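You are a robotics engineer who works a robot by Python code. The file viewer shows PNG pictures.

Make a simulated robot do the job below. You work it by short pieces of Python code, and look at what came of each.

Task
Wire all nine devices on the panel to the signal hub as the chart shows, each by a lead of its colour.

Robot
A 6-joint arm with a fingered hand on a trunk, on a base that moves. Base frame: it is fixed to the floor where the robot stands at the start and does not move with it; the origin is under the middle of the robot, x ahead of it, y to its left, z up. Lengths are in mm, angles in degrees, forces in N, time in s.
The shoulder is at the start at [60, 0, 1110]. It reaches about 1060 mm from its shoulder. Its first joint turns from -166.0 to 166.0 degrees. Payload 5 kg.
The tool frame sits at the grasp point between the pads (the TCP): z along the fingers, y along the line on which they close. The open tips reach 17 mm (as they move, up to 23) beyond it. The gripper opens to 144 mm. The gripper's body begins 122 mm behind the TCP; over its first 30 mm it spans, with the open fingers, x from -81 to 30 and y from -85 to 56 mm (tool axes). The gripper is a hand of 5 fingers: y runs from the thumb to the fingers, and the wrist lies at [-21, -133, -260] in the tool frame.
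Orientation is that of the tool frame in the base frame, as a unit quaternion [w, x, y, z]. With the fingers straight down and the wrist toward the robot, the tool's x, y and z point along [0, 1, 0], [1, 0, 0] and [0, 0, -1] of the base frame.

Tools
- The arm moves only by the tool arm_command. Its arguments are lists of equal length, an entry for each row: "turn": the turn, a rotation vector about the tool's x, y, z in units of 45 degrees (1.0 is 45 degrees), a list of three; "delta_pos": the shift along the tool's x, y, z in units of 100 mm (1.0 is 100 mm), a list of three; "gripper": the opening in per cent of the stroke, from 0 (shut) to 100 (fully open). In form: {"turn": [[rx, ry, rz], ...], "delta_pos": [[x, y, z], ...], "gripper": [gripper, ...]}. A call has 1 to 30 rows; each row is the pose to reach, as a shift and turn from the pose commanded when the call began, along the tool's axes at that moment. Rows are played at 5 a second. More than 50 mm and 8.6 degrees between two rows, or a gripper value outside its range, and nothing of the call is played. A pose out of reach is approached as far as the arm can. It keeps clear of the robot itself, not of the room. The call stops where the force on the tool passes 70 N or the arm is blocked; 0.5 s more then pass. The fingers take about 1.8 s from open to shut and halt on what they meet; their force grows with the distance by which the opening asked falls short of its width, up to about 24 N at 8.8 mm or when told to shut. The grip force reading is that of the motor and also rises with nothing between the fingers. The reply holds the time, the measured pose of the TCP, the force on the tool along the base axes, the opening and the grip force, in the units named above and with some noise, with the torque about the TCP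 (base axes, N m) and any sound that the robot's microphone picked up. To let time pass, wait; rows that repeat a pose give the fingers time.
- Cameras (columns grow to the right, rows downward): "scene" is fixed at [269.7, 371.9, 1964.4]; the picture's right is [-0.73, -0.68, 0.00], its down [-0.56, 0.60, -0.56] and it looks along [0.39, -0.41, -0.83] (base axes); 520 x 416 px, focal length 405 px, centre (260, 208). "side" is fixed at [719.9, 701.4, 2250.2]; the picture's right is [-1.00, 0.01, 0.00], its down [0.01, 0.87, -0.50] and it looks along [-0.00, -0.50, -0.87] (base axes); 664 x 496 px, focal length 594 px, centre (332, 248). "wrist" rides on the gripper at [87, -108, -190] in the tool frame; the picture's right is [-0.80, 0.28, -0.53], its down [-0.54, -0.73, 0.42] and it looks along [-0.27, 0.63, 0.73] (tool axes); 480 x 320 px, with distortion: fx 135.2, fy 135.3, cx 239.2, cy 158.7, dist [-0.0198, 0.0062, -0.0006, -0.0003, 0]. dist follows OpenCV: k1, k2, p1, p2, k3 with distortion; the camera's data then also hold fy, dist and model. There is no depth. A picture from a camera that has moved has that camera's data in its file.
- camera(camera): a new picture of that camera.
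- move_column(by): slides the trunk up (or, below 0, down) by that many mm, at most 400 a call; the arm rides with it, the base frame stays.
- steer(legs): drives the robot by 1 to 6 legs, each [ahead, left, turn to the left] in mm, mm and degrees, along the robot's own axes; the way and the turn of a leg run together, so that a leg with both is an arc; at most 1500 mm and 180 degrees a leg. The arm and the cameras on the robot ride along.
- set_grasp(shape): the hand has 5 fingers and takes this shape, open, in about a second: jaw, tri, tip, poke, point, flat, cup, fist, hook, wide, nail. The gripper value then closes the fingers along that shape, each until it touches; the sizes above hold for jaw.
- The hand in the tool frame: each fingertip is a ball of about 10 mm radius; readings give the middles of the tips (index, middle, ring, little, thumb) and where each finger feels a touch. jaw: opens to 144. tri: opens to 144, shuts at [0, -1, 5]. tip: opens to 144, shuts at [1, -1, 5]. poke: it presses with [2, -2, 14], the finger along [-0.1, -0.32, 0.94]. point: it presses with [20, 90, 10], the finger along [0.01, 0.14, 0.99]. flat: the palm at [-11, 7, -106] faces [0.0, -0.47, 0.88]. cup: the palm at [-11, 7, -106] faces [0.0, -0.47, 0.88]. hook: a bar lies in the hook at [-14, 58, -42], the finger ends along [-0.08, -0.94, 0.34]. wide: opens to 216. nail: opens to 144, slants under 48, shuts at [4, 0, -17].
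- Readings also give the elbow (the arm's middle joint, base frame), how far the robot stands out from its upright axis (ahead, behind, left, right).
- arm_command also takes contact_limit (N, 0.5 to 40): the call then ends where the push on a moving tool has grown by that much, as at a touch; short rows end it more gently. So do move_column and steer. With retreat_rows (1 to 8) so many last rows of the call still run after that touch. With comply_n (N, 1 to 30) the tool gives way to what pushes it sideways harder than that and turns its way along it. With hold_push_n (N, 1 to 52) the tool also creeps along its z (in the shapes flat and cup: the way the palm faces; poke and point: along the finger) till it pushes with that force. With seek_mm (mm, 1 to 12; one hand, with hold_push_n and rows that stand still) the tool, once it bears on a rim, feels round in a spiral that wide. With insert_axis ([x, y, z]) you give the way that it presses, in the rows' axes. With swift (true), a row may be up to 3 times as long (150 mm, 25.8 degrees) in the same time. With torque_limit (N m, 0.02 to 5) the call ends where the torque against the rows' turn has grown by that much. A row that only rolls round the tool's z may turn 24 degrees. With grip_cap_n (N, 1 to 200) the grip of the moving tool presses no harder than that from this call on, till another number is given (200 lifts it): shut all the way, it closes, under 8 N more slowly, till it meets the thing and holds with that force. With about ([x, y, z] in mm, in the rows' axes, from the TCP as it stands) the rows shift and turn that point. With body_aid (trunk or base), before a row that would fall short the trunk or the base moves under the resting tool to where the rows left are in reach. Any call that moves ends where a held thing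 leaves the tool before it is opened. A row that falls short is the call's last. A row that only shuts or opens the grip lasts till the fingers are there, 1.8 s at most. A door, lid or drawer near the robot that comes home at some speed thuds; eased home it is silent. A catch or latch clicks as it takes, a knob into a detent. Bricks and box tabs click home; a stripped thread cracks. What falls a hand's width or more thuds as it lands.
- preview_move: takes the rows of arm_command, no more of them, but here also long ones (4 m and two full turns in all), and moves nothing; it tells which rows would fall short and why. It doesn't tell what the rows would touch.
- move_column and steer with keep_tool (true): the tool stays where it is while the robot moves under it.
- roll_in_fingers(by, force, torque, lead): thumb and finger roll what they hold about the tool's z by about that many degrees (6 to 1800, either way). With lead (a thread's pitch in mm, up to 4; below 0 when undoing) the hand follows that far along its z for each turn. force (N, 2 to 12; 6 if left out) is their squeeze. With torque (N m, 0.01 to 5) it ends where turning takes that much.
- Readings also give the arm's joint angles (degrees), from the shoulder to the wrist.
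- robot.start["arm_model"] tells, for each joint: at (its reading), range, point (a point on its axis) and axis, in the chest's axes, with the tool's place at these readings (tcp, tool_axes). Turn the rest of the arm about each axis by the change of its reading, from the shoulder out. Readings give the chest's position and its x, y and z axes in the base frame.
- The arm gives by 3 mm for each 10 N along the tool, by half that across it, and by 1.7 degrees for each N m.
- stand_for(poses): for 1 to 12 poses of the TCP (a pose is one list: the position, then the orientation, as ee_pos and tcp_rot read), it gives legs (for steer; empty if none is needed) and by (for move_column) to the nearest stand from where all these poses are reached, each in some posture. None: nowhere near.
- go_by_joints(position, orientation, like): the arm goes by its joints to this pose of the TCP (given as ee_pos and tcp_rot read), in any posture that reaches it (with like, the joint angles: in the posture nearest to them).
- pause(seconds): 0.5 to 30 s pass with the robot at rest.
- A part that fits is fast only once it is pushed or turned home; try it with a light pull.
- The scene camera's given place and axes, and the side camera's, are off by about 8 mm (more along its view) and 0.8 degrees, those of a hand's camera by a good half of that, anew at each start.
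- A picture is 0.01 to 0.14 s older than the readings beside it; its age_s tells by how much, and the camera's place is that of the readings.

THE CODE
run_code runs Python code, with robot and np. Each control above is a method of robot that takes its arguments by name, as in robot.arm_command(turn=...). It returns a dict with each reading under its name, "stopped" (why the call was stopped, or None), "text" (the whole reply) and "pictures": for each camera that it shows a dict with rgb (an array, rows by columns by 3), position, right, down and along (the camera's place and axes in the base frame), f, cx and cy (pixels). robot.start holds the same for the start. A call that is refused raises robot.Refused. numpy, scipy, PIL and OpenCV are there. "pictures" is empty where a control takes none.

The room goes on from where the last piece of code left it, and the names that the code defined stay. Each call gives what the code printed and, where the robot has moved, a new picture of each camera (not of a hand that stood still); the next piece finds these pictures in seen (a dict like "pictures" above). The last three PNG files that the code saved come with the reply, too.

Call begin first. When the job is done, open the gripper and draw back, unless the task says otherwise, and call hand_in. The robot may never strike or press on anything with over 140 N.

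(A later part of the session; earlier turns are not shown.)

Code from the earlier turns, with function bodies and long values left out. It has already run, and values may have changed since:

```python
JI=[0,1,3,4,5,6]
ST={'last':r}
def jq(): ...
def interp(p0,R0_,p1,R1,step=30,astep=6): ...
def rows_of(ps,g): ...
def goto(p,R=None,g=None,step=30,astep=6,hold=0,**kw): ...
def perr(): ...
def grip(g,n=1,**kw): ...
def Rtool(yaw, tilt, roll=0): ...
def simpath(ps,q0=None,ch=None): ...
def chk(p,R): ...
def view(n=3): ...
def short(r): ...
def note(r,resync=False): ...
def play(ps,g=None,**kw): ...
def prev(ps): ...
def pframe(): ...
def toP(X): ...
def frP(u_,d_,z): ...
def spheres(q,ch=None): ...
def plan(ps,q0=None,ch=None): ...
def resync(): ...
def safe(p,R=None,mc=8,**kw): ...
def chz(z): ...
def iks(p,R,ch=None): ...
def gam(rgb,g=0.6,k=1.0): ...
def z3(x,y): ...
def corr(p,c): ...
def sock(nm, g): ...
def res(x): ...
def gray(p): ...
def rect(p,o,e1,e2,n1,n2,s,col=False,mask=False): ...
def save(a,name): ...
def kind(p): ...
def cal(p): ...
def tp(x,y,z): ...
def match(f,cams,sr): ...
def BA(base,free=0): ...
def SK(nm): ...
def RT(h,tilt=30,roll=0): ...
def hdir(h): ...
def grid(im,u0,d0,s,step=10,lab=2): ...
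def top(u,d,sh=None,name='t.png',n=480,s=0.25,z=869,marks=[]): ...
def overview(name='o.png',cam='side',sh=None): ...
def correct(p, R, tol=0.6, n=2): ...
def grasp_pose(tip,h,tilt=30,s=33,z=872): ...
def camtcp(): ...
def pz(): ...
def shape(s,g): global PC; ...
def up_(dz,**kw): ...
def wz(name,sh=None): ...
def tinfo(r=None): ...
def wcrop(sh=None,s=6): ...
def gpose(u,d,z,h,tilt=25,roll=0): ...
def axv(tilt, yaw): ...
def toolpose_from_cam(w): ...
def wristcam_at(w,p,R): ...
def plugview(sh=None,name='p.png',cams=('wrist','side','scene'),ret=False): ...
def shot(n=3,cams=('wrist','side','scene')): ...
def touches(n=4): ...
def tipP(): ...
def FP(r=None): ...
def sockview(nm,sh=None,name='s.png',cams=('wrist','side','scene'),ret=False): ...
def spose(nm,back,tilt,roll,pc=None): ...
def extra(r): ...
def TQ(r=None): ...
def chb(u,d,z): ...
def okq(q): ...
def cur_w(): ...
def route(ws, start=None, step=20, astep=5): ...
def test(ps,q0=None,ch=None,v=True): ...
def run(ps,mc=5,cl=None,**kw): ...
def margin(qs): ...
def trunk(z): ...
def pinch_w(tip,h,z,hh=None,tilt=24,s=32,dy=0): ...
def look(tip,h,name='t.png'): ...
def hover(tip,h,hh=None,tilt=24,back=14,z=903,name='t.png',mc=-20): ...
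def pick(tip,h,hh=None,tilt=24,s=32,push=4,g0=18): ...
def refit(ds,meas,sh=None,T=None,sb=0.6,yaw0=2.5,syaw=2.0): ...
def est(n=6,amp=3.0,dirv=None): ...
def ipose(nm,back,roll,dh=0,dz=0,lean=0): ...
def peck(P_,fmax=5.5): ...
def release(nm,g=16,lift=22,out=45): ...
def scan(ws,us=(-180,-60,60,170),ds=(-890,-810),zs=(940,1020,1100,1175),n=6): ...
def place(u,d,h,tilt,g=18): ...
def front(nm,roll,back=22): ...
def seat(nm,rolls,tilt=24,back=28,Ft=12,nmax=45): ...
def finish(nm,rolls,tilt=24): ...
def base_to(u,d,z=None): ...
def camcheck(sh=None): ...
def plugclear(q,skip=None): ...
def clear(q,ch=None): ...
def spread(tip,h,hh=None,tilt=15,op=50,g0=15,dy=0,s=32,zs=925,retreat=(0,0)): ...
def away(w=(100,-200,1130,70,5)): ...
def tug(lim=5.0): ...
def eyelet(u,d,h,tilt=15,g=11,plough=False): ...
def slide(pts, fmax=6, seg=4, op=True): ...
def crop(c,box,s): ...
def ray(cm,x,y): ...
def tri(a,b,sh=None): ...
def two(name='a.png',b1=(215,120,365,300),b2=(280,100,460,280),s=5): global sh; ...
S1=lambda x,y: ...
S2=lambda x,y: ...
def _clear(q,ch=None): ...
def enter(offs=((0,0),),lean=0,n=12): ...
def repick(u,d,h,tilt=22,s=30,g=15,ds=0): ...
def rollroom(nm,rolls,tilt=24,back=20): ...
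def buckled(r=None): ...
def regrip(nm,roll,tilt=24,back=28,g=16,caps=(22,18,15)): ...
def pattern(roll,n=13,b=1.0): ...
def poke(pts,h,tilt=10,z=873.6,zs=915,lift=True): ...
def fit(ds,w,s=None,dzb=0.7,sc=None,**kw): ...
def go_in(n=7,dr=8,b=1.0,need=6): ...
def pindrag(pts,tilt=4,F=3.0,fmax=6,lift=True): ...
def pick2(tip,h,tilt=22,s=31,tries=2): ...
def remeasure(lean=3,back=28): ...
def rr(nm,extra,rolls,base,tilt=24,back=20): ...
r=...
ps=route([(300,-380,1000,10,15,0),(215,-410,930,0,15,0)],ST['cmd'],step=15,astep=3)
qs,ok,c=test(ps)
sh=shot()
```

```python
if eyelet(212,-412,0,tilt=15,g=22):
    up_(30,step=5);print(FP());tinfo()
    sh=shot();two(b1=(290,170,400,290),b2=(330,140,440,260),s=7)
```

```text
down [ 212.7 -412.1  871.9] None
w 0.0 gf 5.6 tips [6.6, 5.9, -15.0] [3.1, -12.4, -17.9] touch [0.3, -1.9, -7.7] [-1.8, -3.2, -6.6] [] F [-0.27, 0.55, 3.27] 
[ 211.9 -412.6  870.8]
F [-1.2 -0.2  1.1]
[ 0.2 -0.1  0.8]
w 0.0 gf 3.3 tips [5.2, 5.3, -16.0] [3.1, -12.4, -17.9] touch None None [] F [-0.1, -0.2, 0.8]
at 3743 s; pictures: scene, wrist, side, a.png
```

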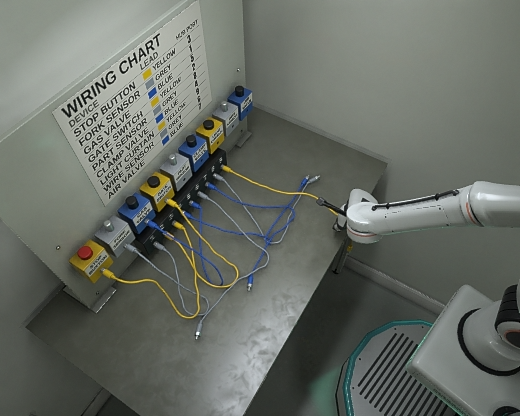

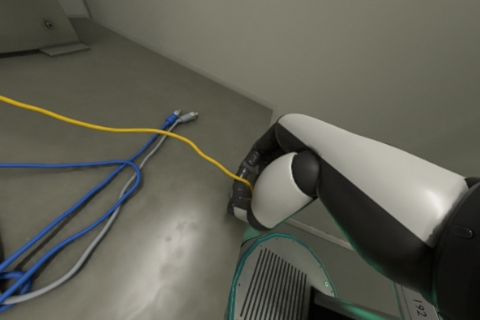

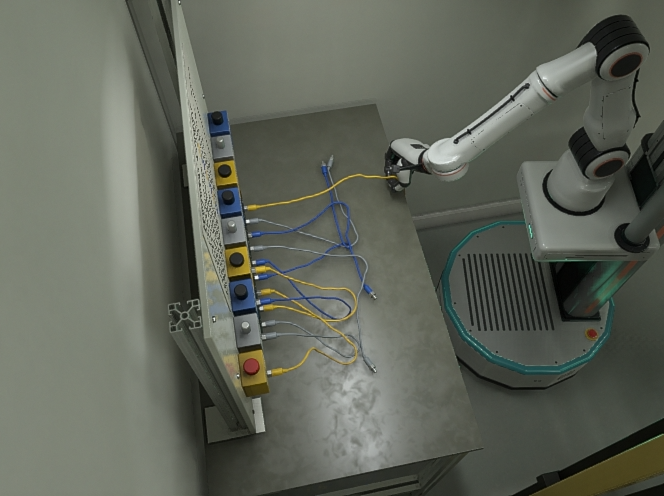

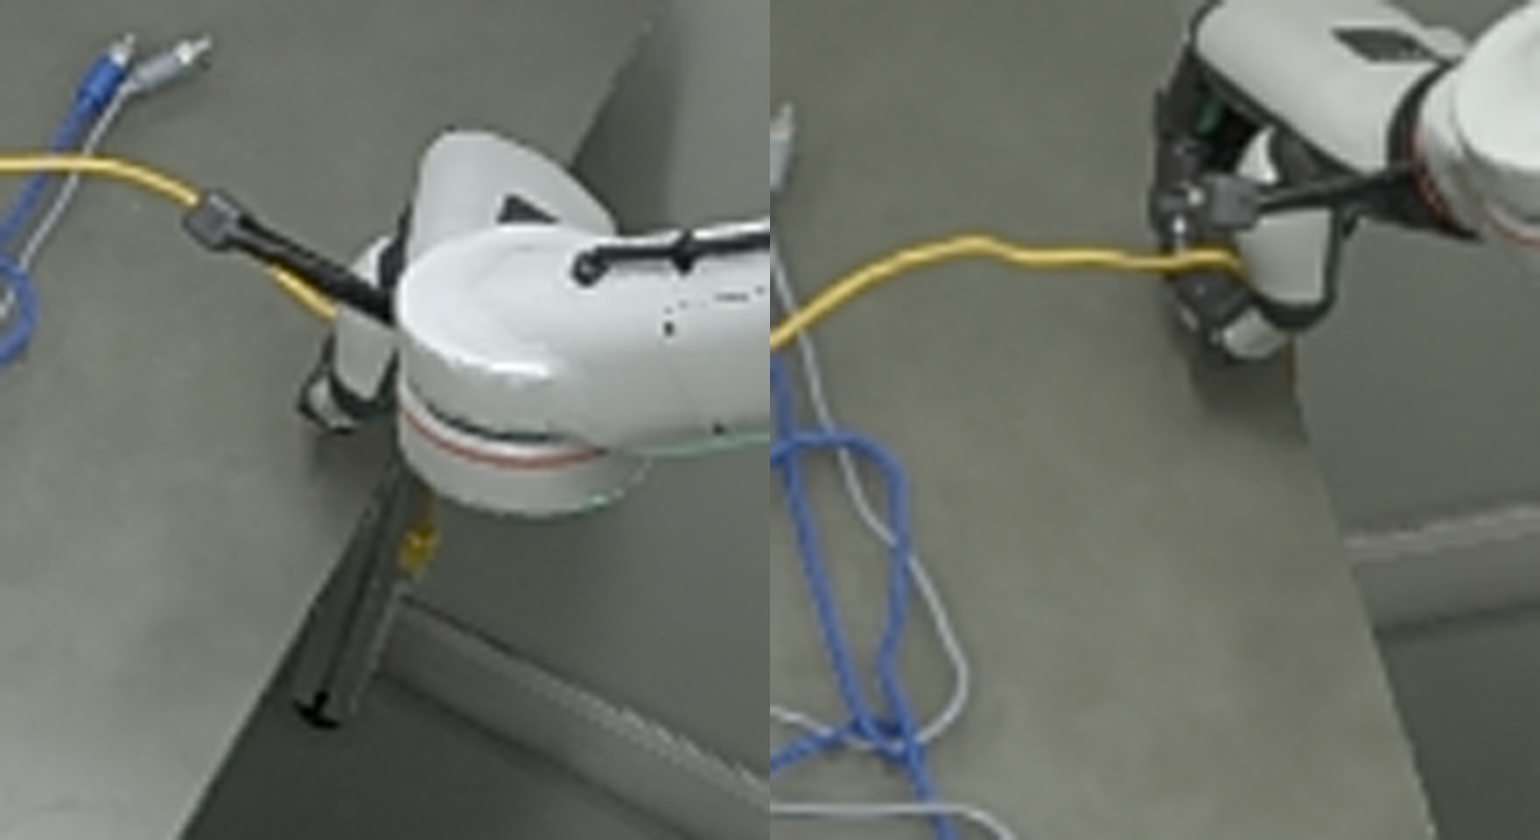

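```python
grip(0,2,grip_cap_n=12)
ps=route([(212,-412,905,0,15),(215,-410,960,0,15),(228,-388,1030,0,15),(265,-345,1085,0,15)],ST['cmd'],step=6,astep=3)
run(ps,mc=0,cl=3.5);print(FP());tinfo()
sh=shot();two(b1=(270,130,400,270),b2=(310,100,440,240),s=6)
```

```text
[-0.5 -0.1 -0.1]
w 0.0 gf 5.2 tips [5.6, 4.5, -15.6] [3.1, -12.4, -17.9] touch None None [] F [-0.2, 0.5, -0.1]
at 3755 s; pictures: scene, wrist, side, a.png
```

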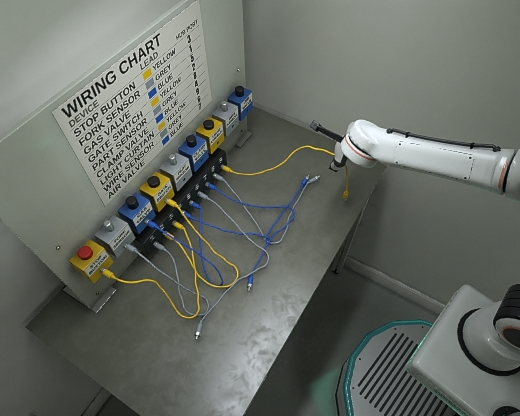

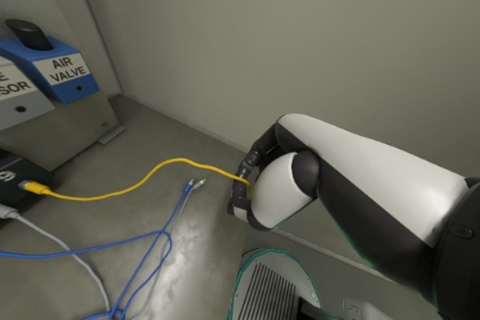

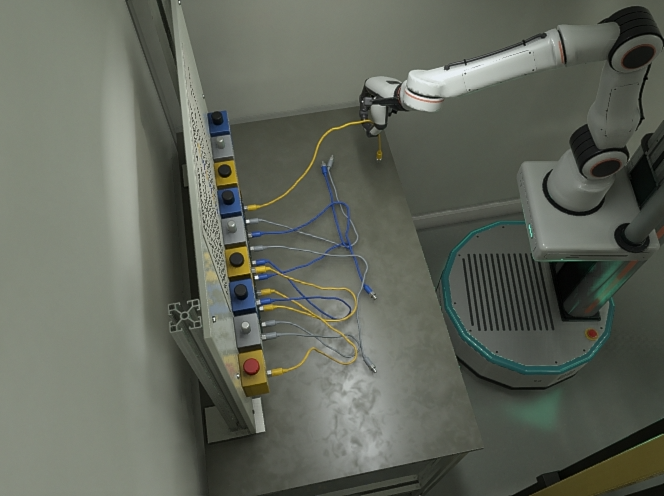

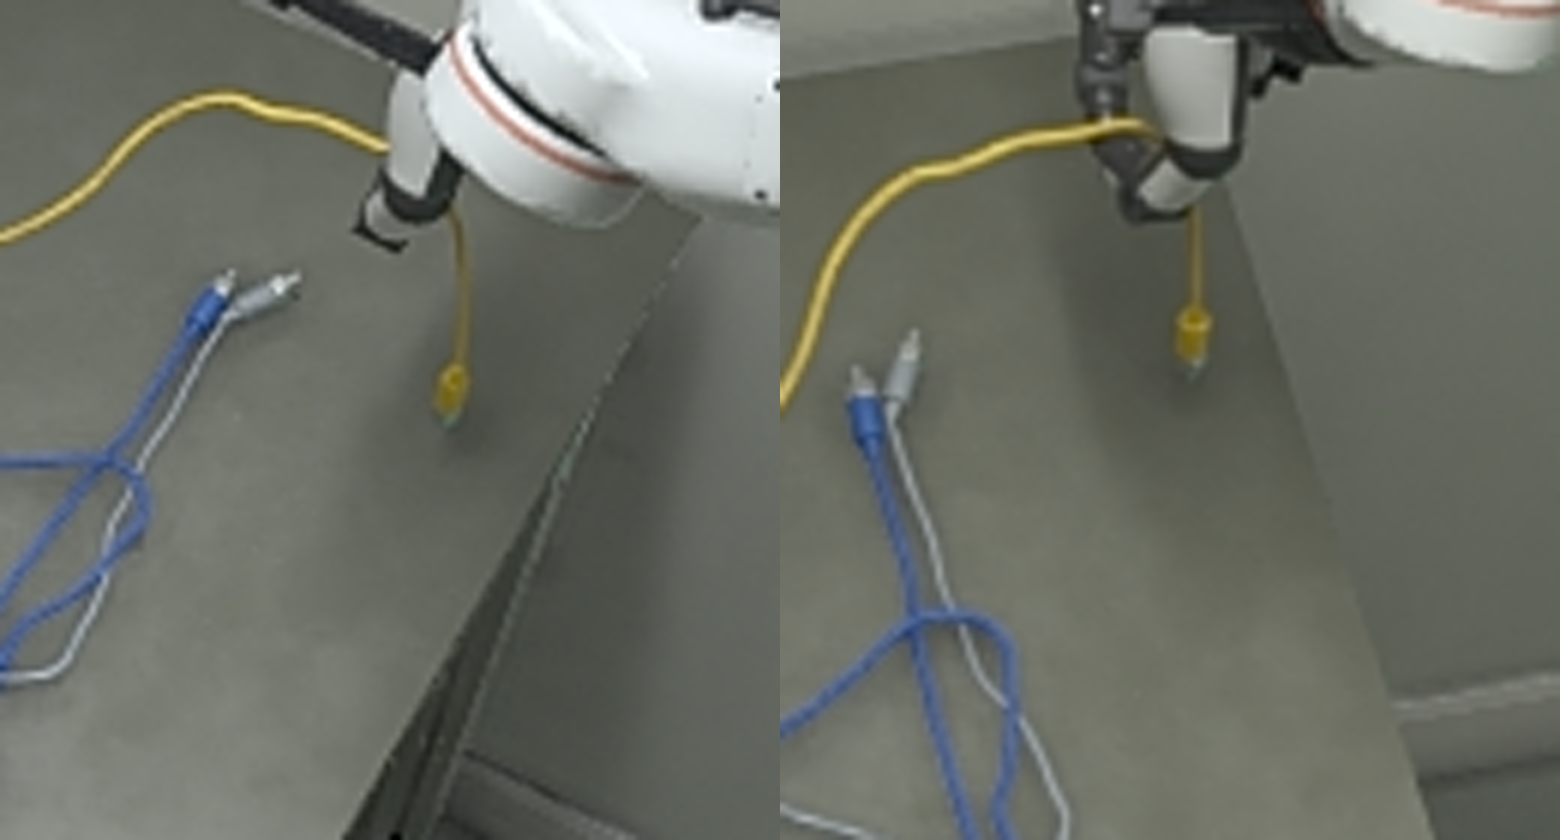

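```python
print(tri((270+450/6,130+425/6),(310+(1197-780)/6,100+378/6)))
ps=route([(265,-345,1085,0,15),(370,-270,1085,12,18),(435,-200,1080,15,20)],ST['cmd'],step=6,astep=3);test(ps)
run(ps,mc=10,cl=3.5);print(FP());note(robot.pause(seconds=2))
sh=shot();two(b1=(250,90,380,230),b2=(270,60,400,200),s=6)
```

```text
[ 272.7 -397.7  898. ]
err 0.0 step 1 {'table': 217, 'dev': 204, 'hub': 300, 'chart': 239, 'wall': 34, 'back': 331, 'plugs': 305, 'fence': 628} 
   min [ -4.   6.  74. -61.  47.  59.] max [ 14.  30. 105. -38.  67.  90.] end [ 14.  30.  74. -38.  47.  59.]
[-0.   0.4  0.6]
at 3771 s; pictures: scene, wrist, side, a.png
```

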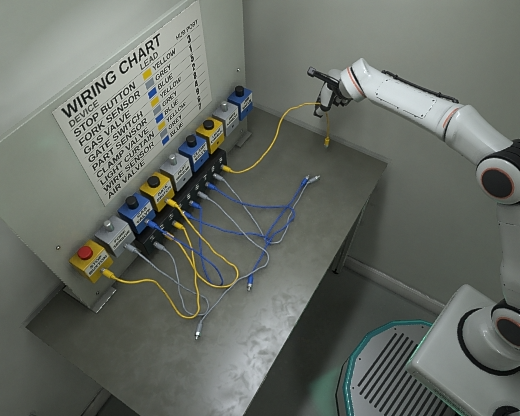

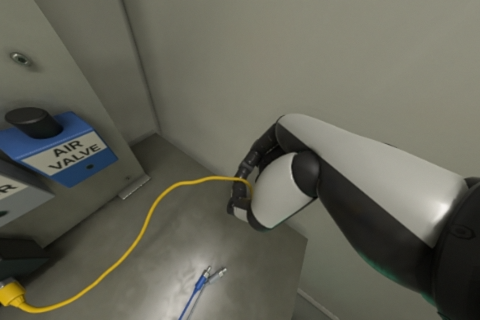

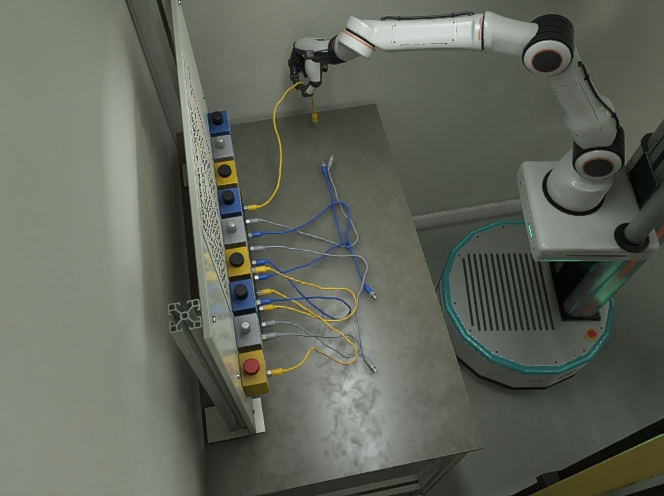

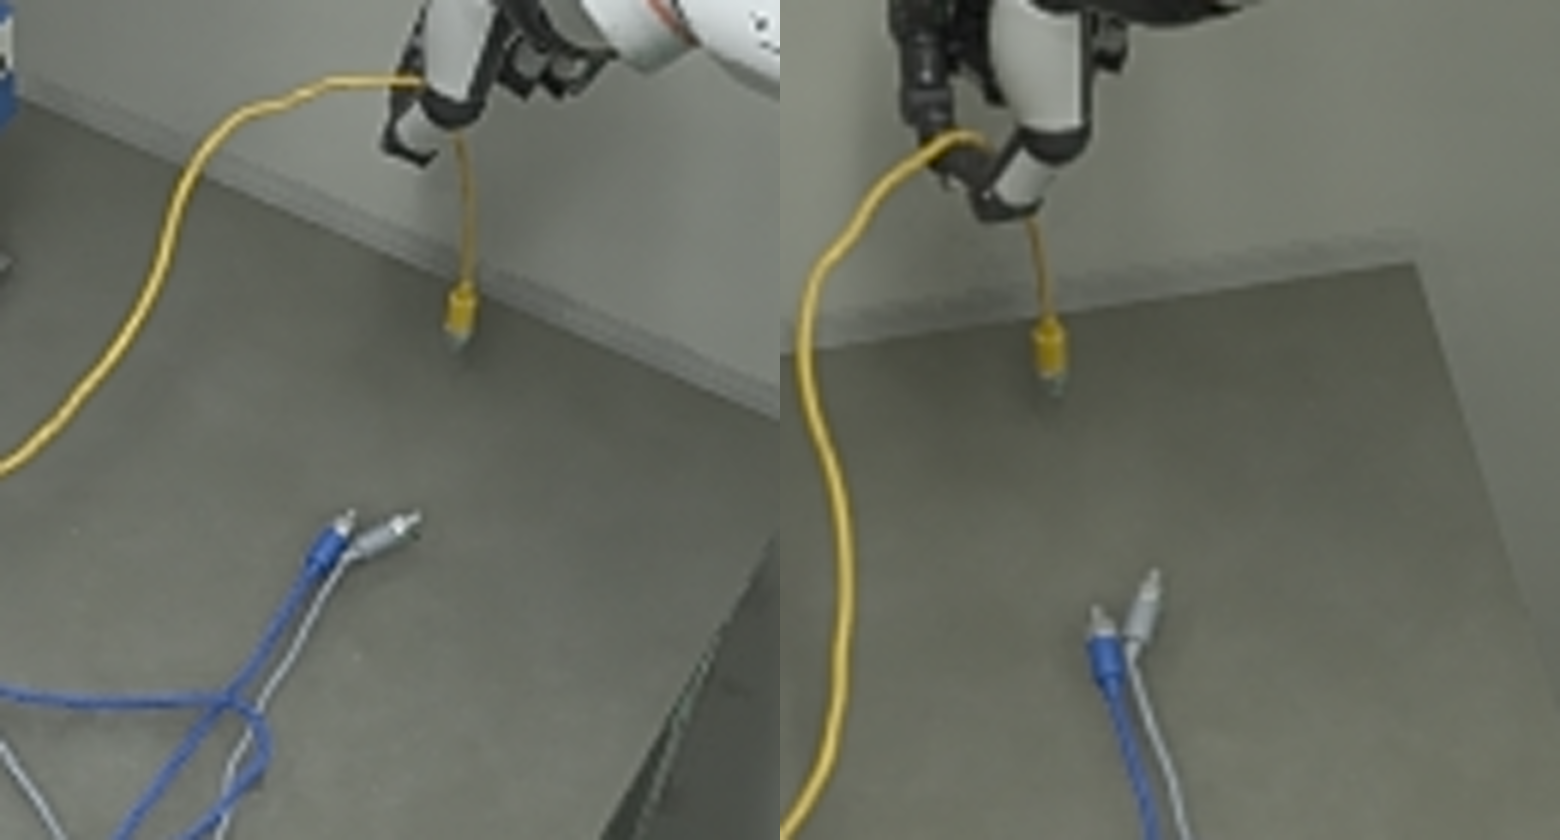

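```python
print(tri((250+458/6,90+350/6),(270+(1058-780)/6,60+397/6)))
ps=route([(435,-200,1080,15,20),(440,-190,1046,15,20),(425,-235,1035,20,20),(385,-290,1008,28,20),(345,-330,960,36,20),(318,-352,905,42,20)],ST['cmd'],step=5,astep=2);test(ps)
run(ps,mc=10,cl=3.5);print(FP())
sh=shot();two(b1=(250,110,400,250),b2=(270,90,420,230),s=6)
```

```text
[ 445.8 -246.8  893. ]
err 0.0 step 11 {'table': 42, 'dev': 195, 'hub': 286, 'chart': 229, 'wall': 29, 'back': 321, 'plugs': 289, 'fence': 655} 
   min [ 14.  14.  74. -39.   4. -61.] max [ 19.  33. 123.  85.  47.  63.] end [ 19.  16. 123.  85.   5. -61.]
[ 0.1  1.  -0.6]
at 3789 s; pictures: scene, wrist, side, a.png
```

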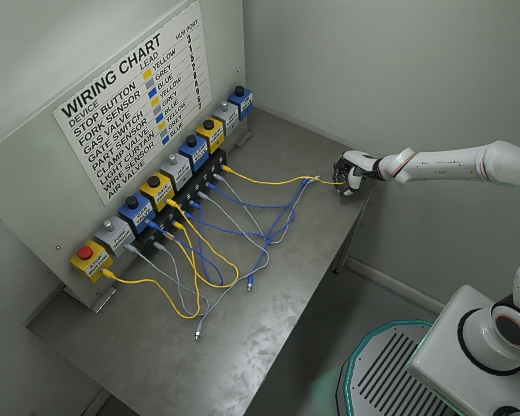

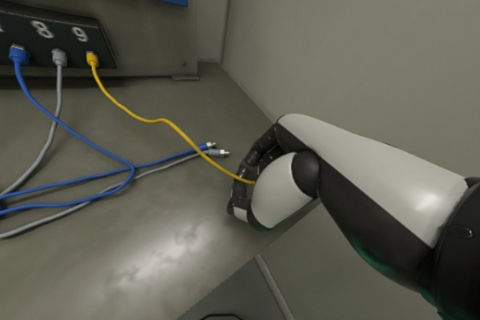

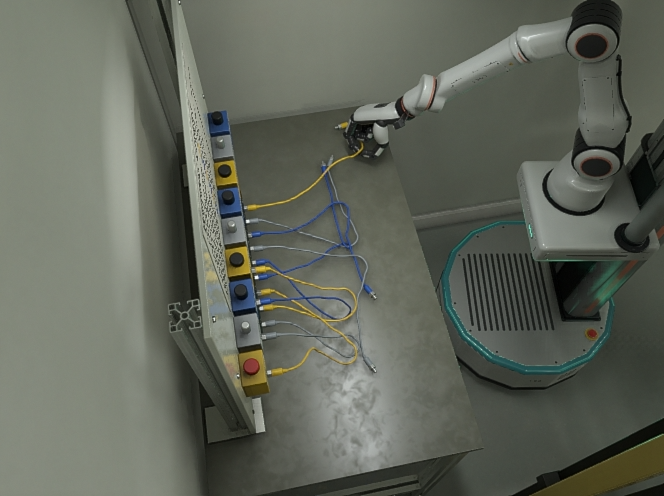

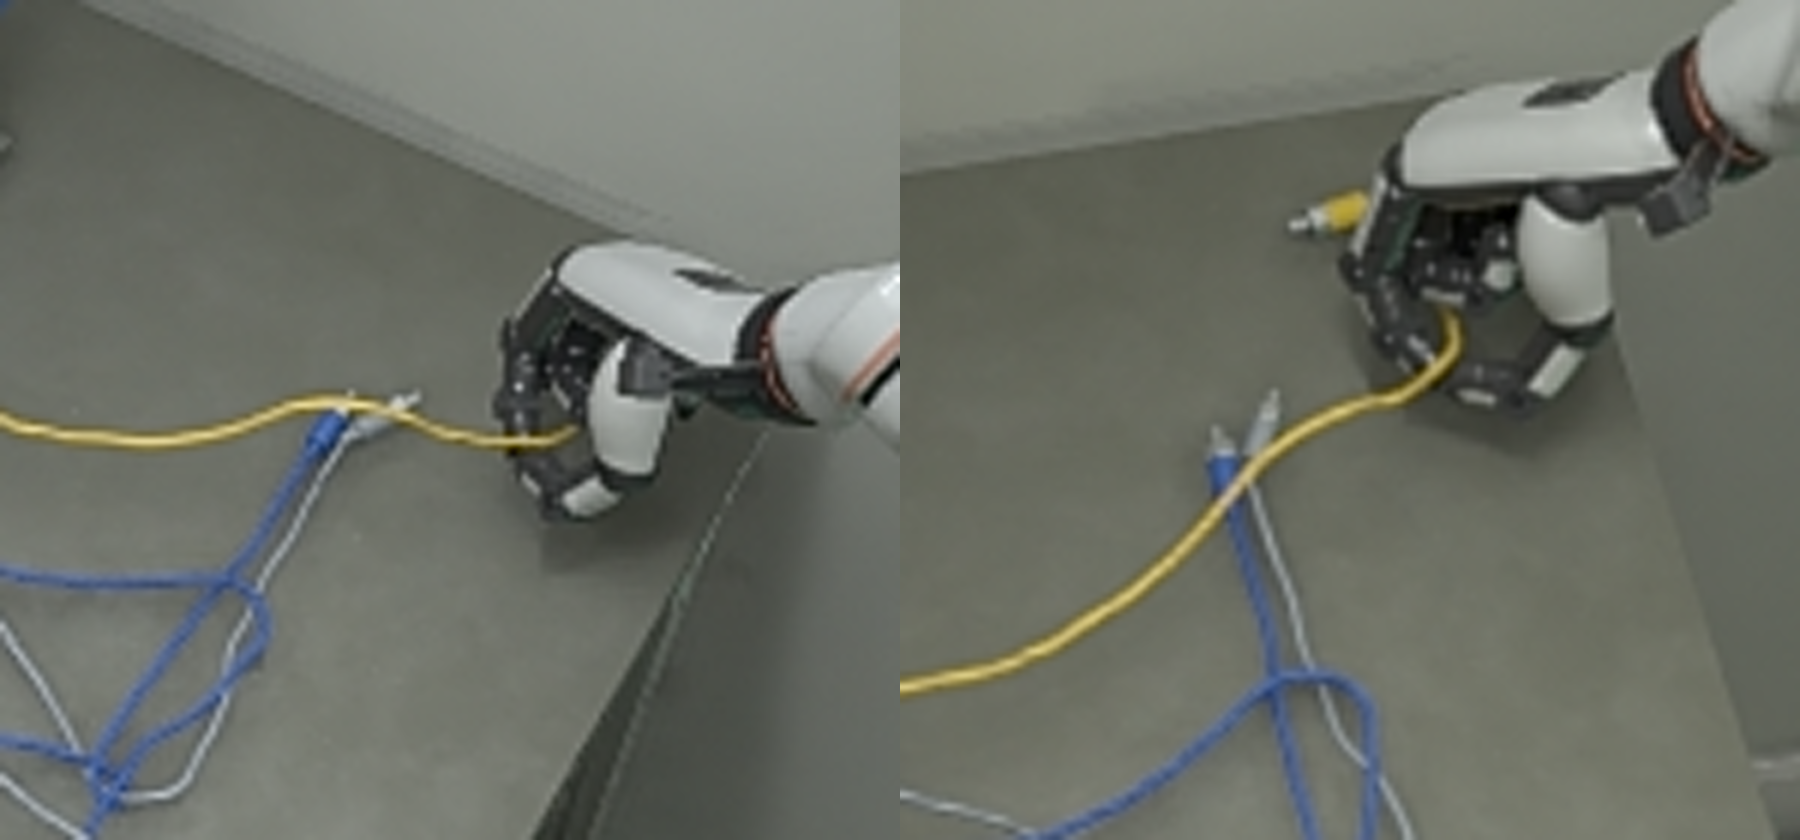

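```python
ps=route([(318,-352,905,42,20),(295,-362,886,38,20)],ST['cmd'],step=4,astep=1);test(ps)
run(ps,mc=5,cl=3.5);print(FP())
r=robot.arm_command(**rows_of([ST['cmd']]*5,[6,12,18,22,22]));note(r);ST['grip']=22
ps=route([(295,-362,886,38,20),(295,-362,950,36,20),(300,-370,1000,10,18)],ST['cmd'],step=6,astep=2);test(ps)
run(ps,mc=5);est(2)
sh=shot();overview()
```

```text
err 126.4 step 19 {'table': 12, 'dev': 319, 'hub': 342, 'chart': 355, 'wall': 122, 'back': 458, 'plugs': 307, 'fence': 655} 
   min [  16.   16.  122.   85.    3. -158.] max [ 19.  16. 127. 164.   5. -60.] end [  16.   16.  127.  164.    4. -158.]
err 126.4 step 19 {'table': 12, 'dev': 319, 'hub': 342, 'chart': 355, 'wall': 122, 'back': 458, 'plugs': 307, 'fence': 655} 
   min [  16.   16.  122.   85.    3. -158.] max [ 19.  16. 127. 164.   5. -60.] end [  16.   16.  127.  164.    4. -158.]
Traceback (most recent call last):
  File "code248", line 2, in <module>
    run(ps,mc=5,cl=3.5);print(FP())
    ~~~^^^^^^^^^^^^^^^^
  File "code48", line 19, in run
    if not ok or min(c.values())<mc: test(ps);raise RuntimeError('plan fails')
                                              ^^^^^^^^^^^^^^^^^^^^^^^^^^^^^^^^
RuntimeError: plan fails
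at 3789 s; pictures: none, as the robot has not moved
```

```python
print(jq()[JI].round())
for w in [(300,-360,888,42,14),(300,-360,888,48,16),(300,-360,888,42,10),(300,-360,888,36,12)]:
    ps=route([(318,-352,905,42,20),(318,-352,905,w[3],w[4]),w,(300,-360,960,w[3],w[4]),(300,-370,1000,10,12)],ST['cmd'],step=4,astep=1);print(w);test(ps)
```

```text
[ 19.  16. 122.  76.   5. -53.]
(300, -360, 888, 42, 14)
err 0.0 step 29 {'table': 25, 'dev': 314, 'hub': 346, 'chart': 352, 'wall': 122, 'back': 455, 'plugs': 313, 'fence': 635} 
   min [  3.   6. 116. -74.   3. -60.] max [ 19.  16. 124.  85.  47.  98.] end [  3.   7. 116. -60.  47.  91.]
(300, -360, 888, 48, 16)
err 0.0 step 8 {'table': 25, 'dev': 310, 'hub': 341, 'chart': 348, 'wall': 122, 'back': 451, 'plugs': 308, 'fence': 635} 
   min [  3.   6. 116. -60.   5. -69.] max [ 19.  17. 124.  87.  47.  91.] end [  3.   7. 116. -60.  47.  91.]
(300, -360, 888, 42, 10)
err 0.0 step 29 {'table': 25, 'dev': 313, 'hub': 343, 'chart': 350, 'wall': 122, 'back': 453, 'plugs': 310, 'fence': 635} 
   min [  3.   7. 116. -66.   3. -60.] max [ 19.  16. 123.  85.  47.  91.] end [  3.   7. 116. -60.  47.  91.]
(300, -360, 888, 36, 12)
err 0.0 step 49 {'table': 25, 'dev': 319, 'hub': 349, 'chart': 355, 'wall': 122, 'back': 458, 'plugs': 317, 'fence': 635} 
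   min [  3.   7. 116. -76.   2. -60.] max [ 19.  16. 123.  85.  47. 102.] end [  3.   7. 116. -60.  47.  91.]
at 3789 s; pictures: none, as the robot has not moved
```

```python
ps=route([(318,-352,905,42,20),(318,-352,905,50,16),(302,-360,888,50,14)],ST['cmd'],step=4,astep=1);test(ps)
run(ps,mc=5,cl=3.5);print(FP())
r=robot.arm_command(**rows_of([ST['cmd']]*5,[6,12,18,22,22]));note(r);ST['grip']=22
ps=route([(302,-360,888,50,14),(302,-360,970,50,12),(290,-380,1010,10,12)],ST['cmd'],step=6,astep=1.5);test(ps)
run(ps,mc=5);est(2)
sh=shot();overview()
```

```text
err 0.0 step 8 {'table': 25, 'dev': 311, 'hub': 339, 'chart': 347, 'wall': 121, 'back': 450, 'plugs': 306, 'fence': 658} 
   min [ 17.  16. 120.  59.   5. -60.] max [ 20.  17. 123.  85.   9. -45.] end [ 17.  17. 123.  68.   5. -52.]
[ 0.7 -0.1 -0.6]
err 0.0 step 12 {'table': 25, 'dev': 307, 'hub': 338, 'chart': 353, 'wall': 139, 'back': 456, 'plugs': 305, 'fence': 632} 
   min [  2.   4. 118. -60.   5. -52.] max [ 17.  17. 123.  68.  49.  90.] end [  2.   4. 118. -60.  49.  90.]
at 3806 s; pictures: scene, wrist, side, o.png
```

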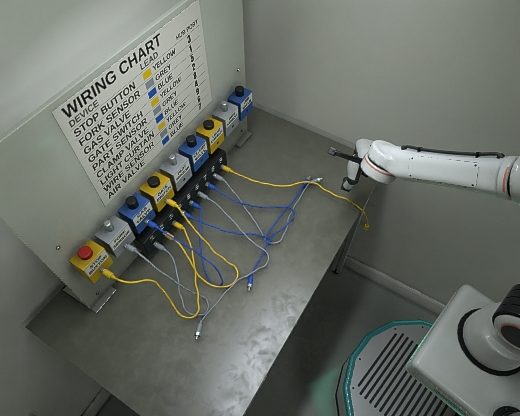

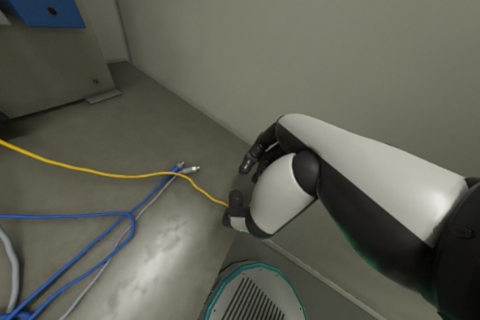

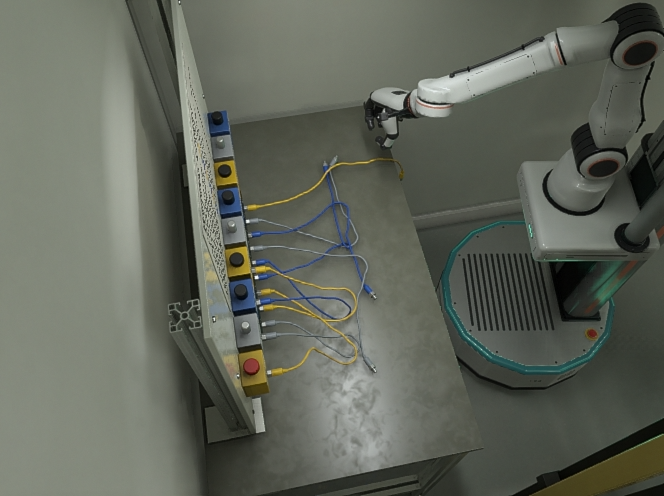

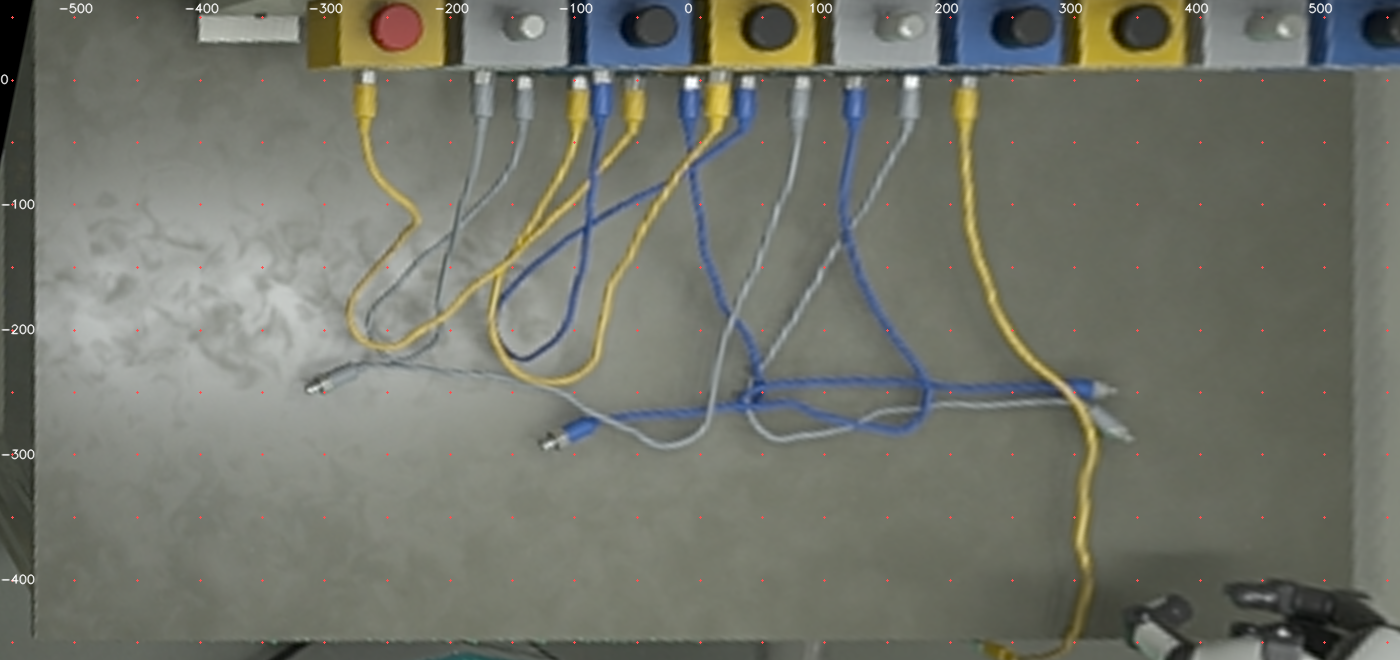

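```python
ps=route([(298,-410,930,0,15,0)],ST['cmd'],step=15,astep=3);qs,ok,c=test(ps)
run(ps,mc=0);est(3)
sh=shot();sh['wrist']=wristcam_at(sh['wrist'],*sh['cmd']);top(300,-380,sh,n=600,s=0.3,z=880)
```

```text
err 0.0 step 5 {'table': 67, 'dev': 350, 'hub': 381, 'chart': 387, 'wall': 177, 'back': 490, 'plugs': 346, 'fence': 631} 
   min [  2.   5. 119. -72.  45.  95.] max [  2.   9. 126. -62.  48. 117.] end [  2.   9. 126. -72.  45. 117.]
at 3814 s; pictures: scene, wrist, side, t.png
```

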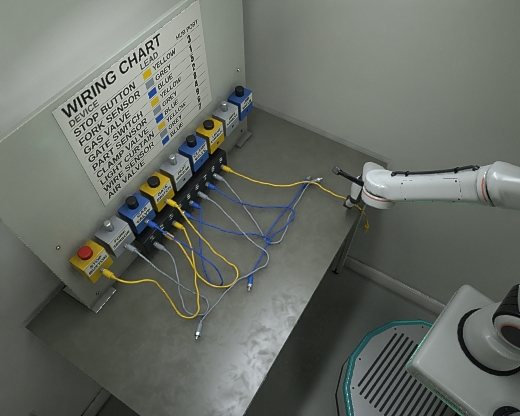

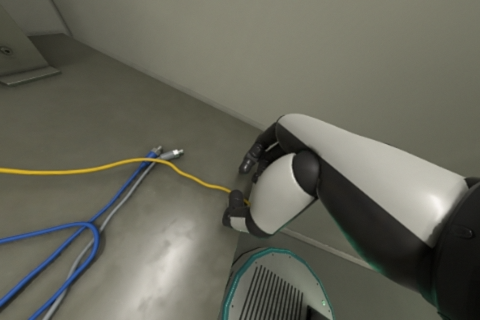

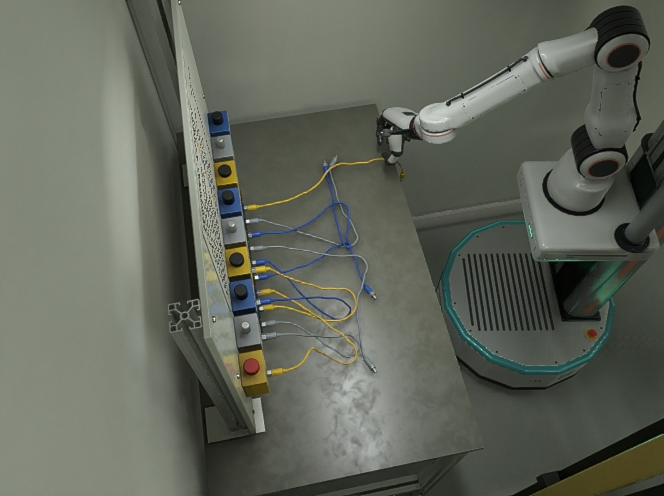

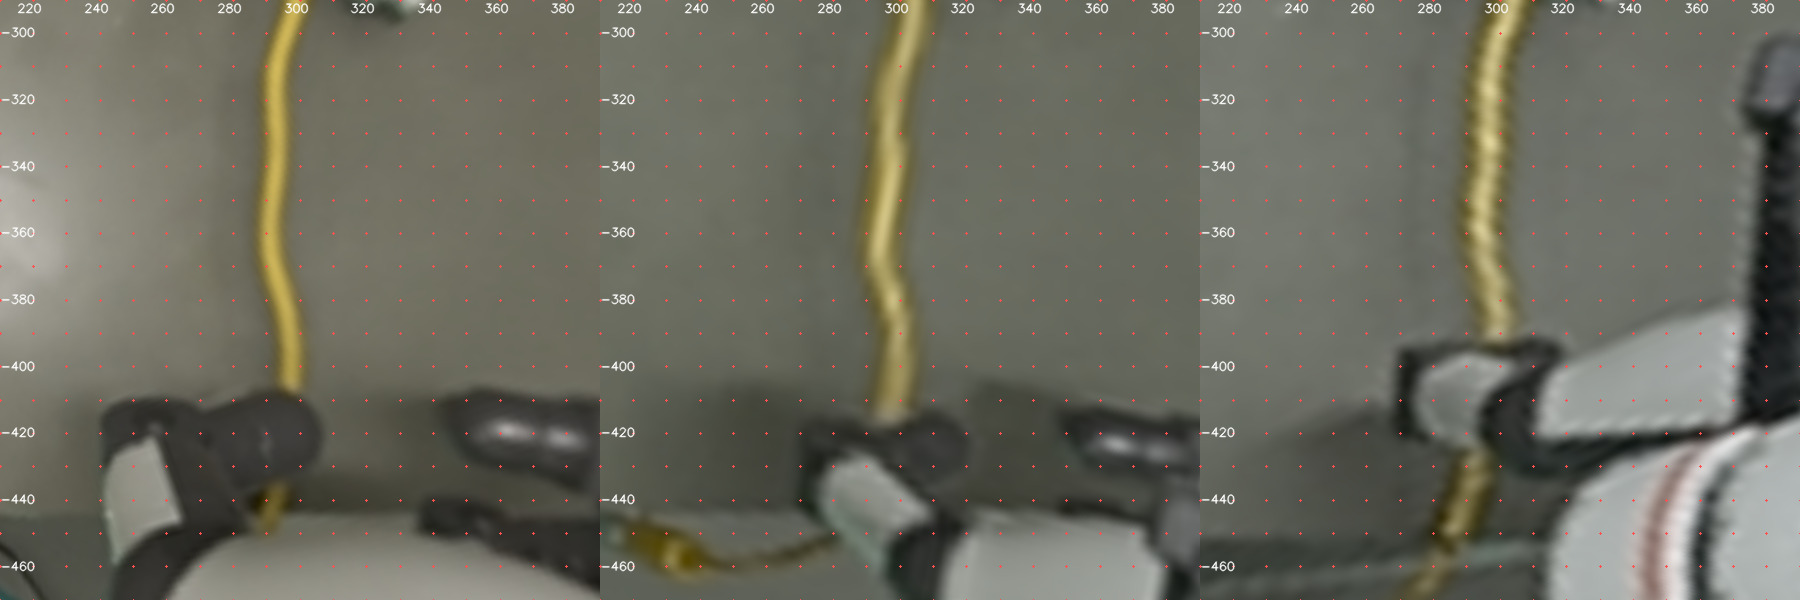

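```python
if eyelet(297,-412,0,tilt=15,g=22):
    up_(30,step=5);grip(0,2,grip_cap_n=12)
    ps=route([(297,-412,905,0,15),(292,-408,960,0,15),(265,-390,1030,0,15),(200,-355,1070,-10,15),(30,-315,1070,-30,15)],ST['cmd'],step=6,astep=3);test(ps)
    run(ps,mc=0,cl=3.5);print(FP());note(robot.pause(seconds=2))
    sh=shot();two(b1=(220,170,370,310),b2=(290,160,440,300),s=6)
```

```text
down [ 298.8 -412.5  871. ] None
w 2.9 gf 0.1 tips [4.8, 9.5, -15.5] [2.9, -13.8, -17.6] touch [-0.9, 2.3, -6.5] [-1.5, -6.1, -6.8] [] F [-0.01, 0.19, 3.0] 
[ 296.5 -412.1  871.1]
F [-1.6 -0.7  6.3]
err 0.0 step 2 {'table': 42, 'dev': 253, 'hub': 301, 'chart': 256, 'wall': 178, 'back': 359, 'plugs': 245, 'fence': 474} 
   min [-30.   2.  76. -76.  43.  99.] max [  2.  29. 127. -63. 119. 123.] end [-30.  29.  76. -74. 119. 107.]
[-0.5  0.6 -0.3]
at 3847 s; pictures: scene, wrist, side, a.png
```

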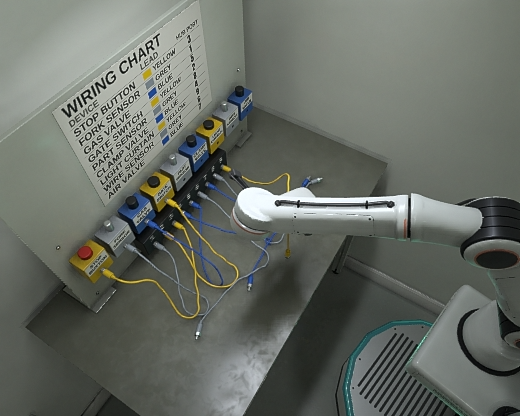

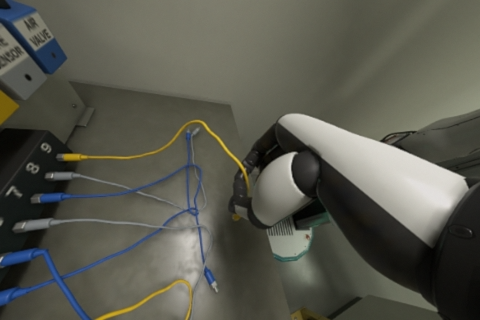

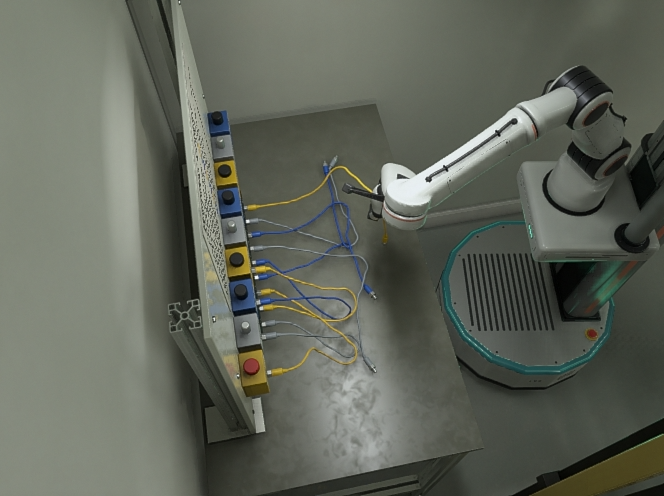

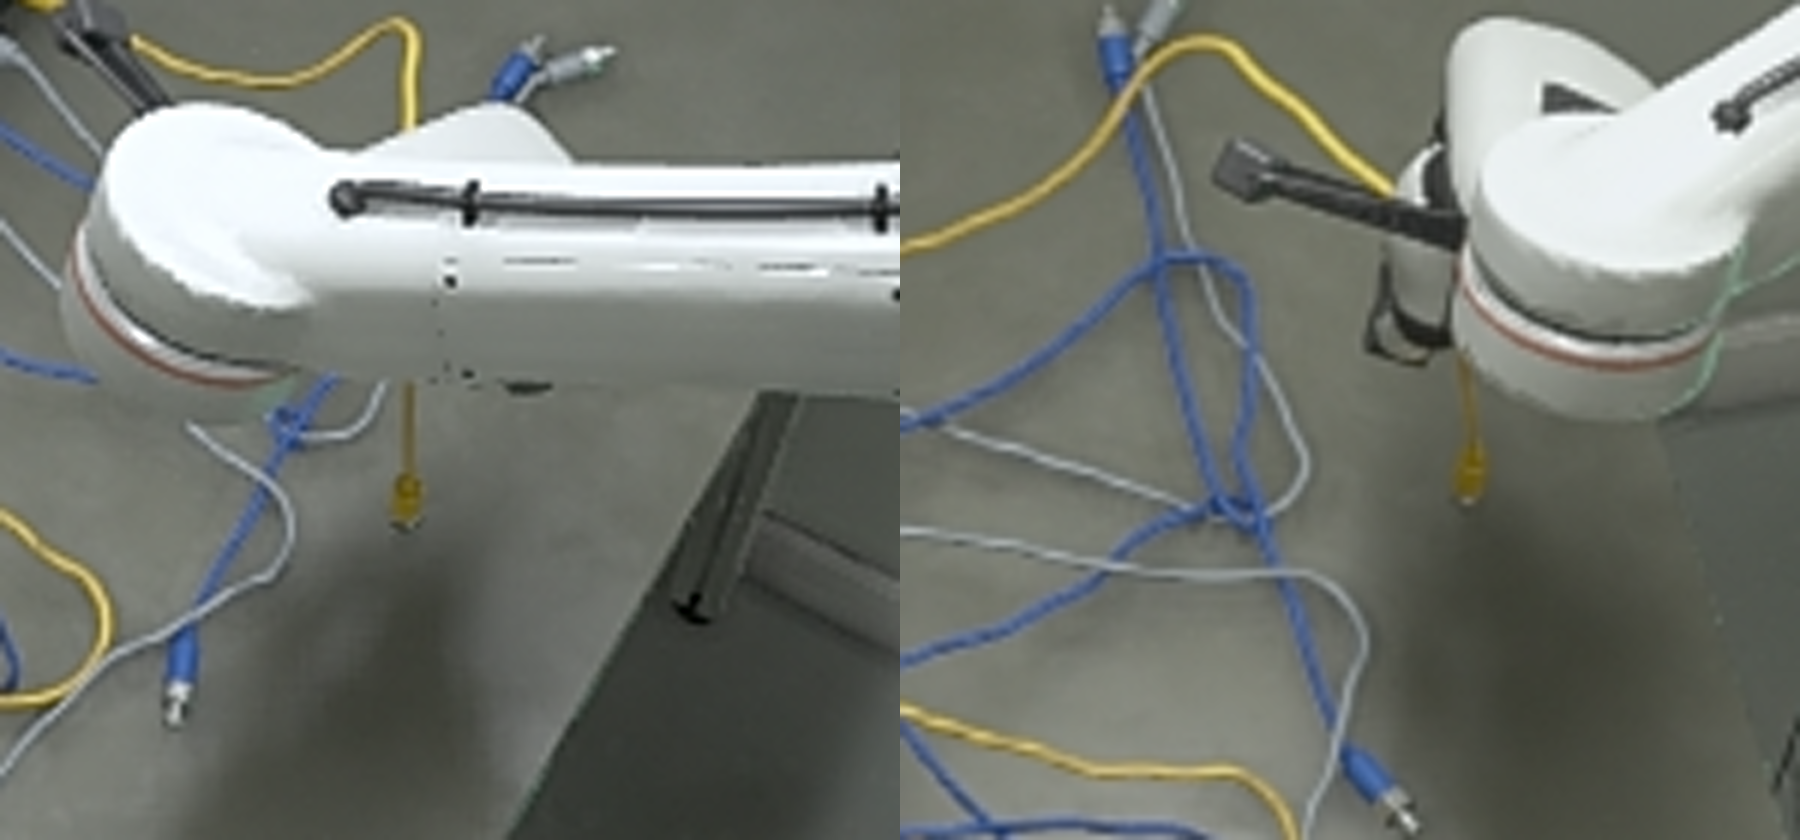

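```python
print(tri((220+405/6,170+525/6),(290+(1467-900)/6,160+503/6)))
ps=route([(30,-315,1070,-30,15),(15,-318,1050,-32,15),(15,-322,1028,-35,15),(55,-335,1010,-40,15),(100,-345,970,-45,15),(135,-350,925,-50,15),(145,-350,895,-52,15)],ST['cmd'],step=5,astep=2);test(ps)
run(ps,mc=10,cl=3.5);print(FP())
sh=shot();two(b1=(220,170,370,310),b2=(290,160,440,300),s=6)
```

```text
[  -0.1 -344.4  913.1]
err 0.0 step 1 {'table': 32, 'dev': 215, 'hub': 244, 'chart': 255, 'wall': 357, 'back': 358, 'plugs': 214, 'fence': 461} 
   min [-31.  29.  76. -73. 100. 107.] max [-18.  38.  88. -60. 119. 134.] end [-18.  38.  87. -60. 100. 134.]
[ 0.5 -0.6 -0.3]
at 3861 s; pictures: scene, wrist, side, a.png
```

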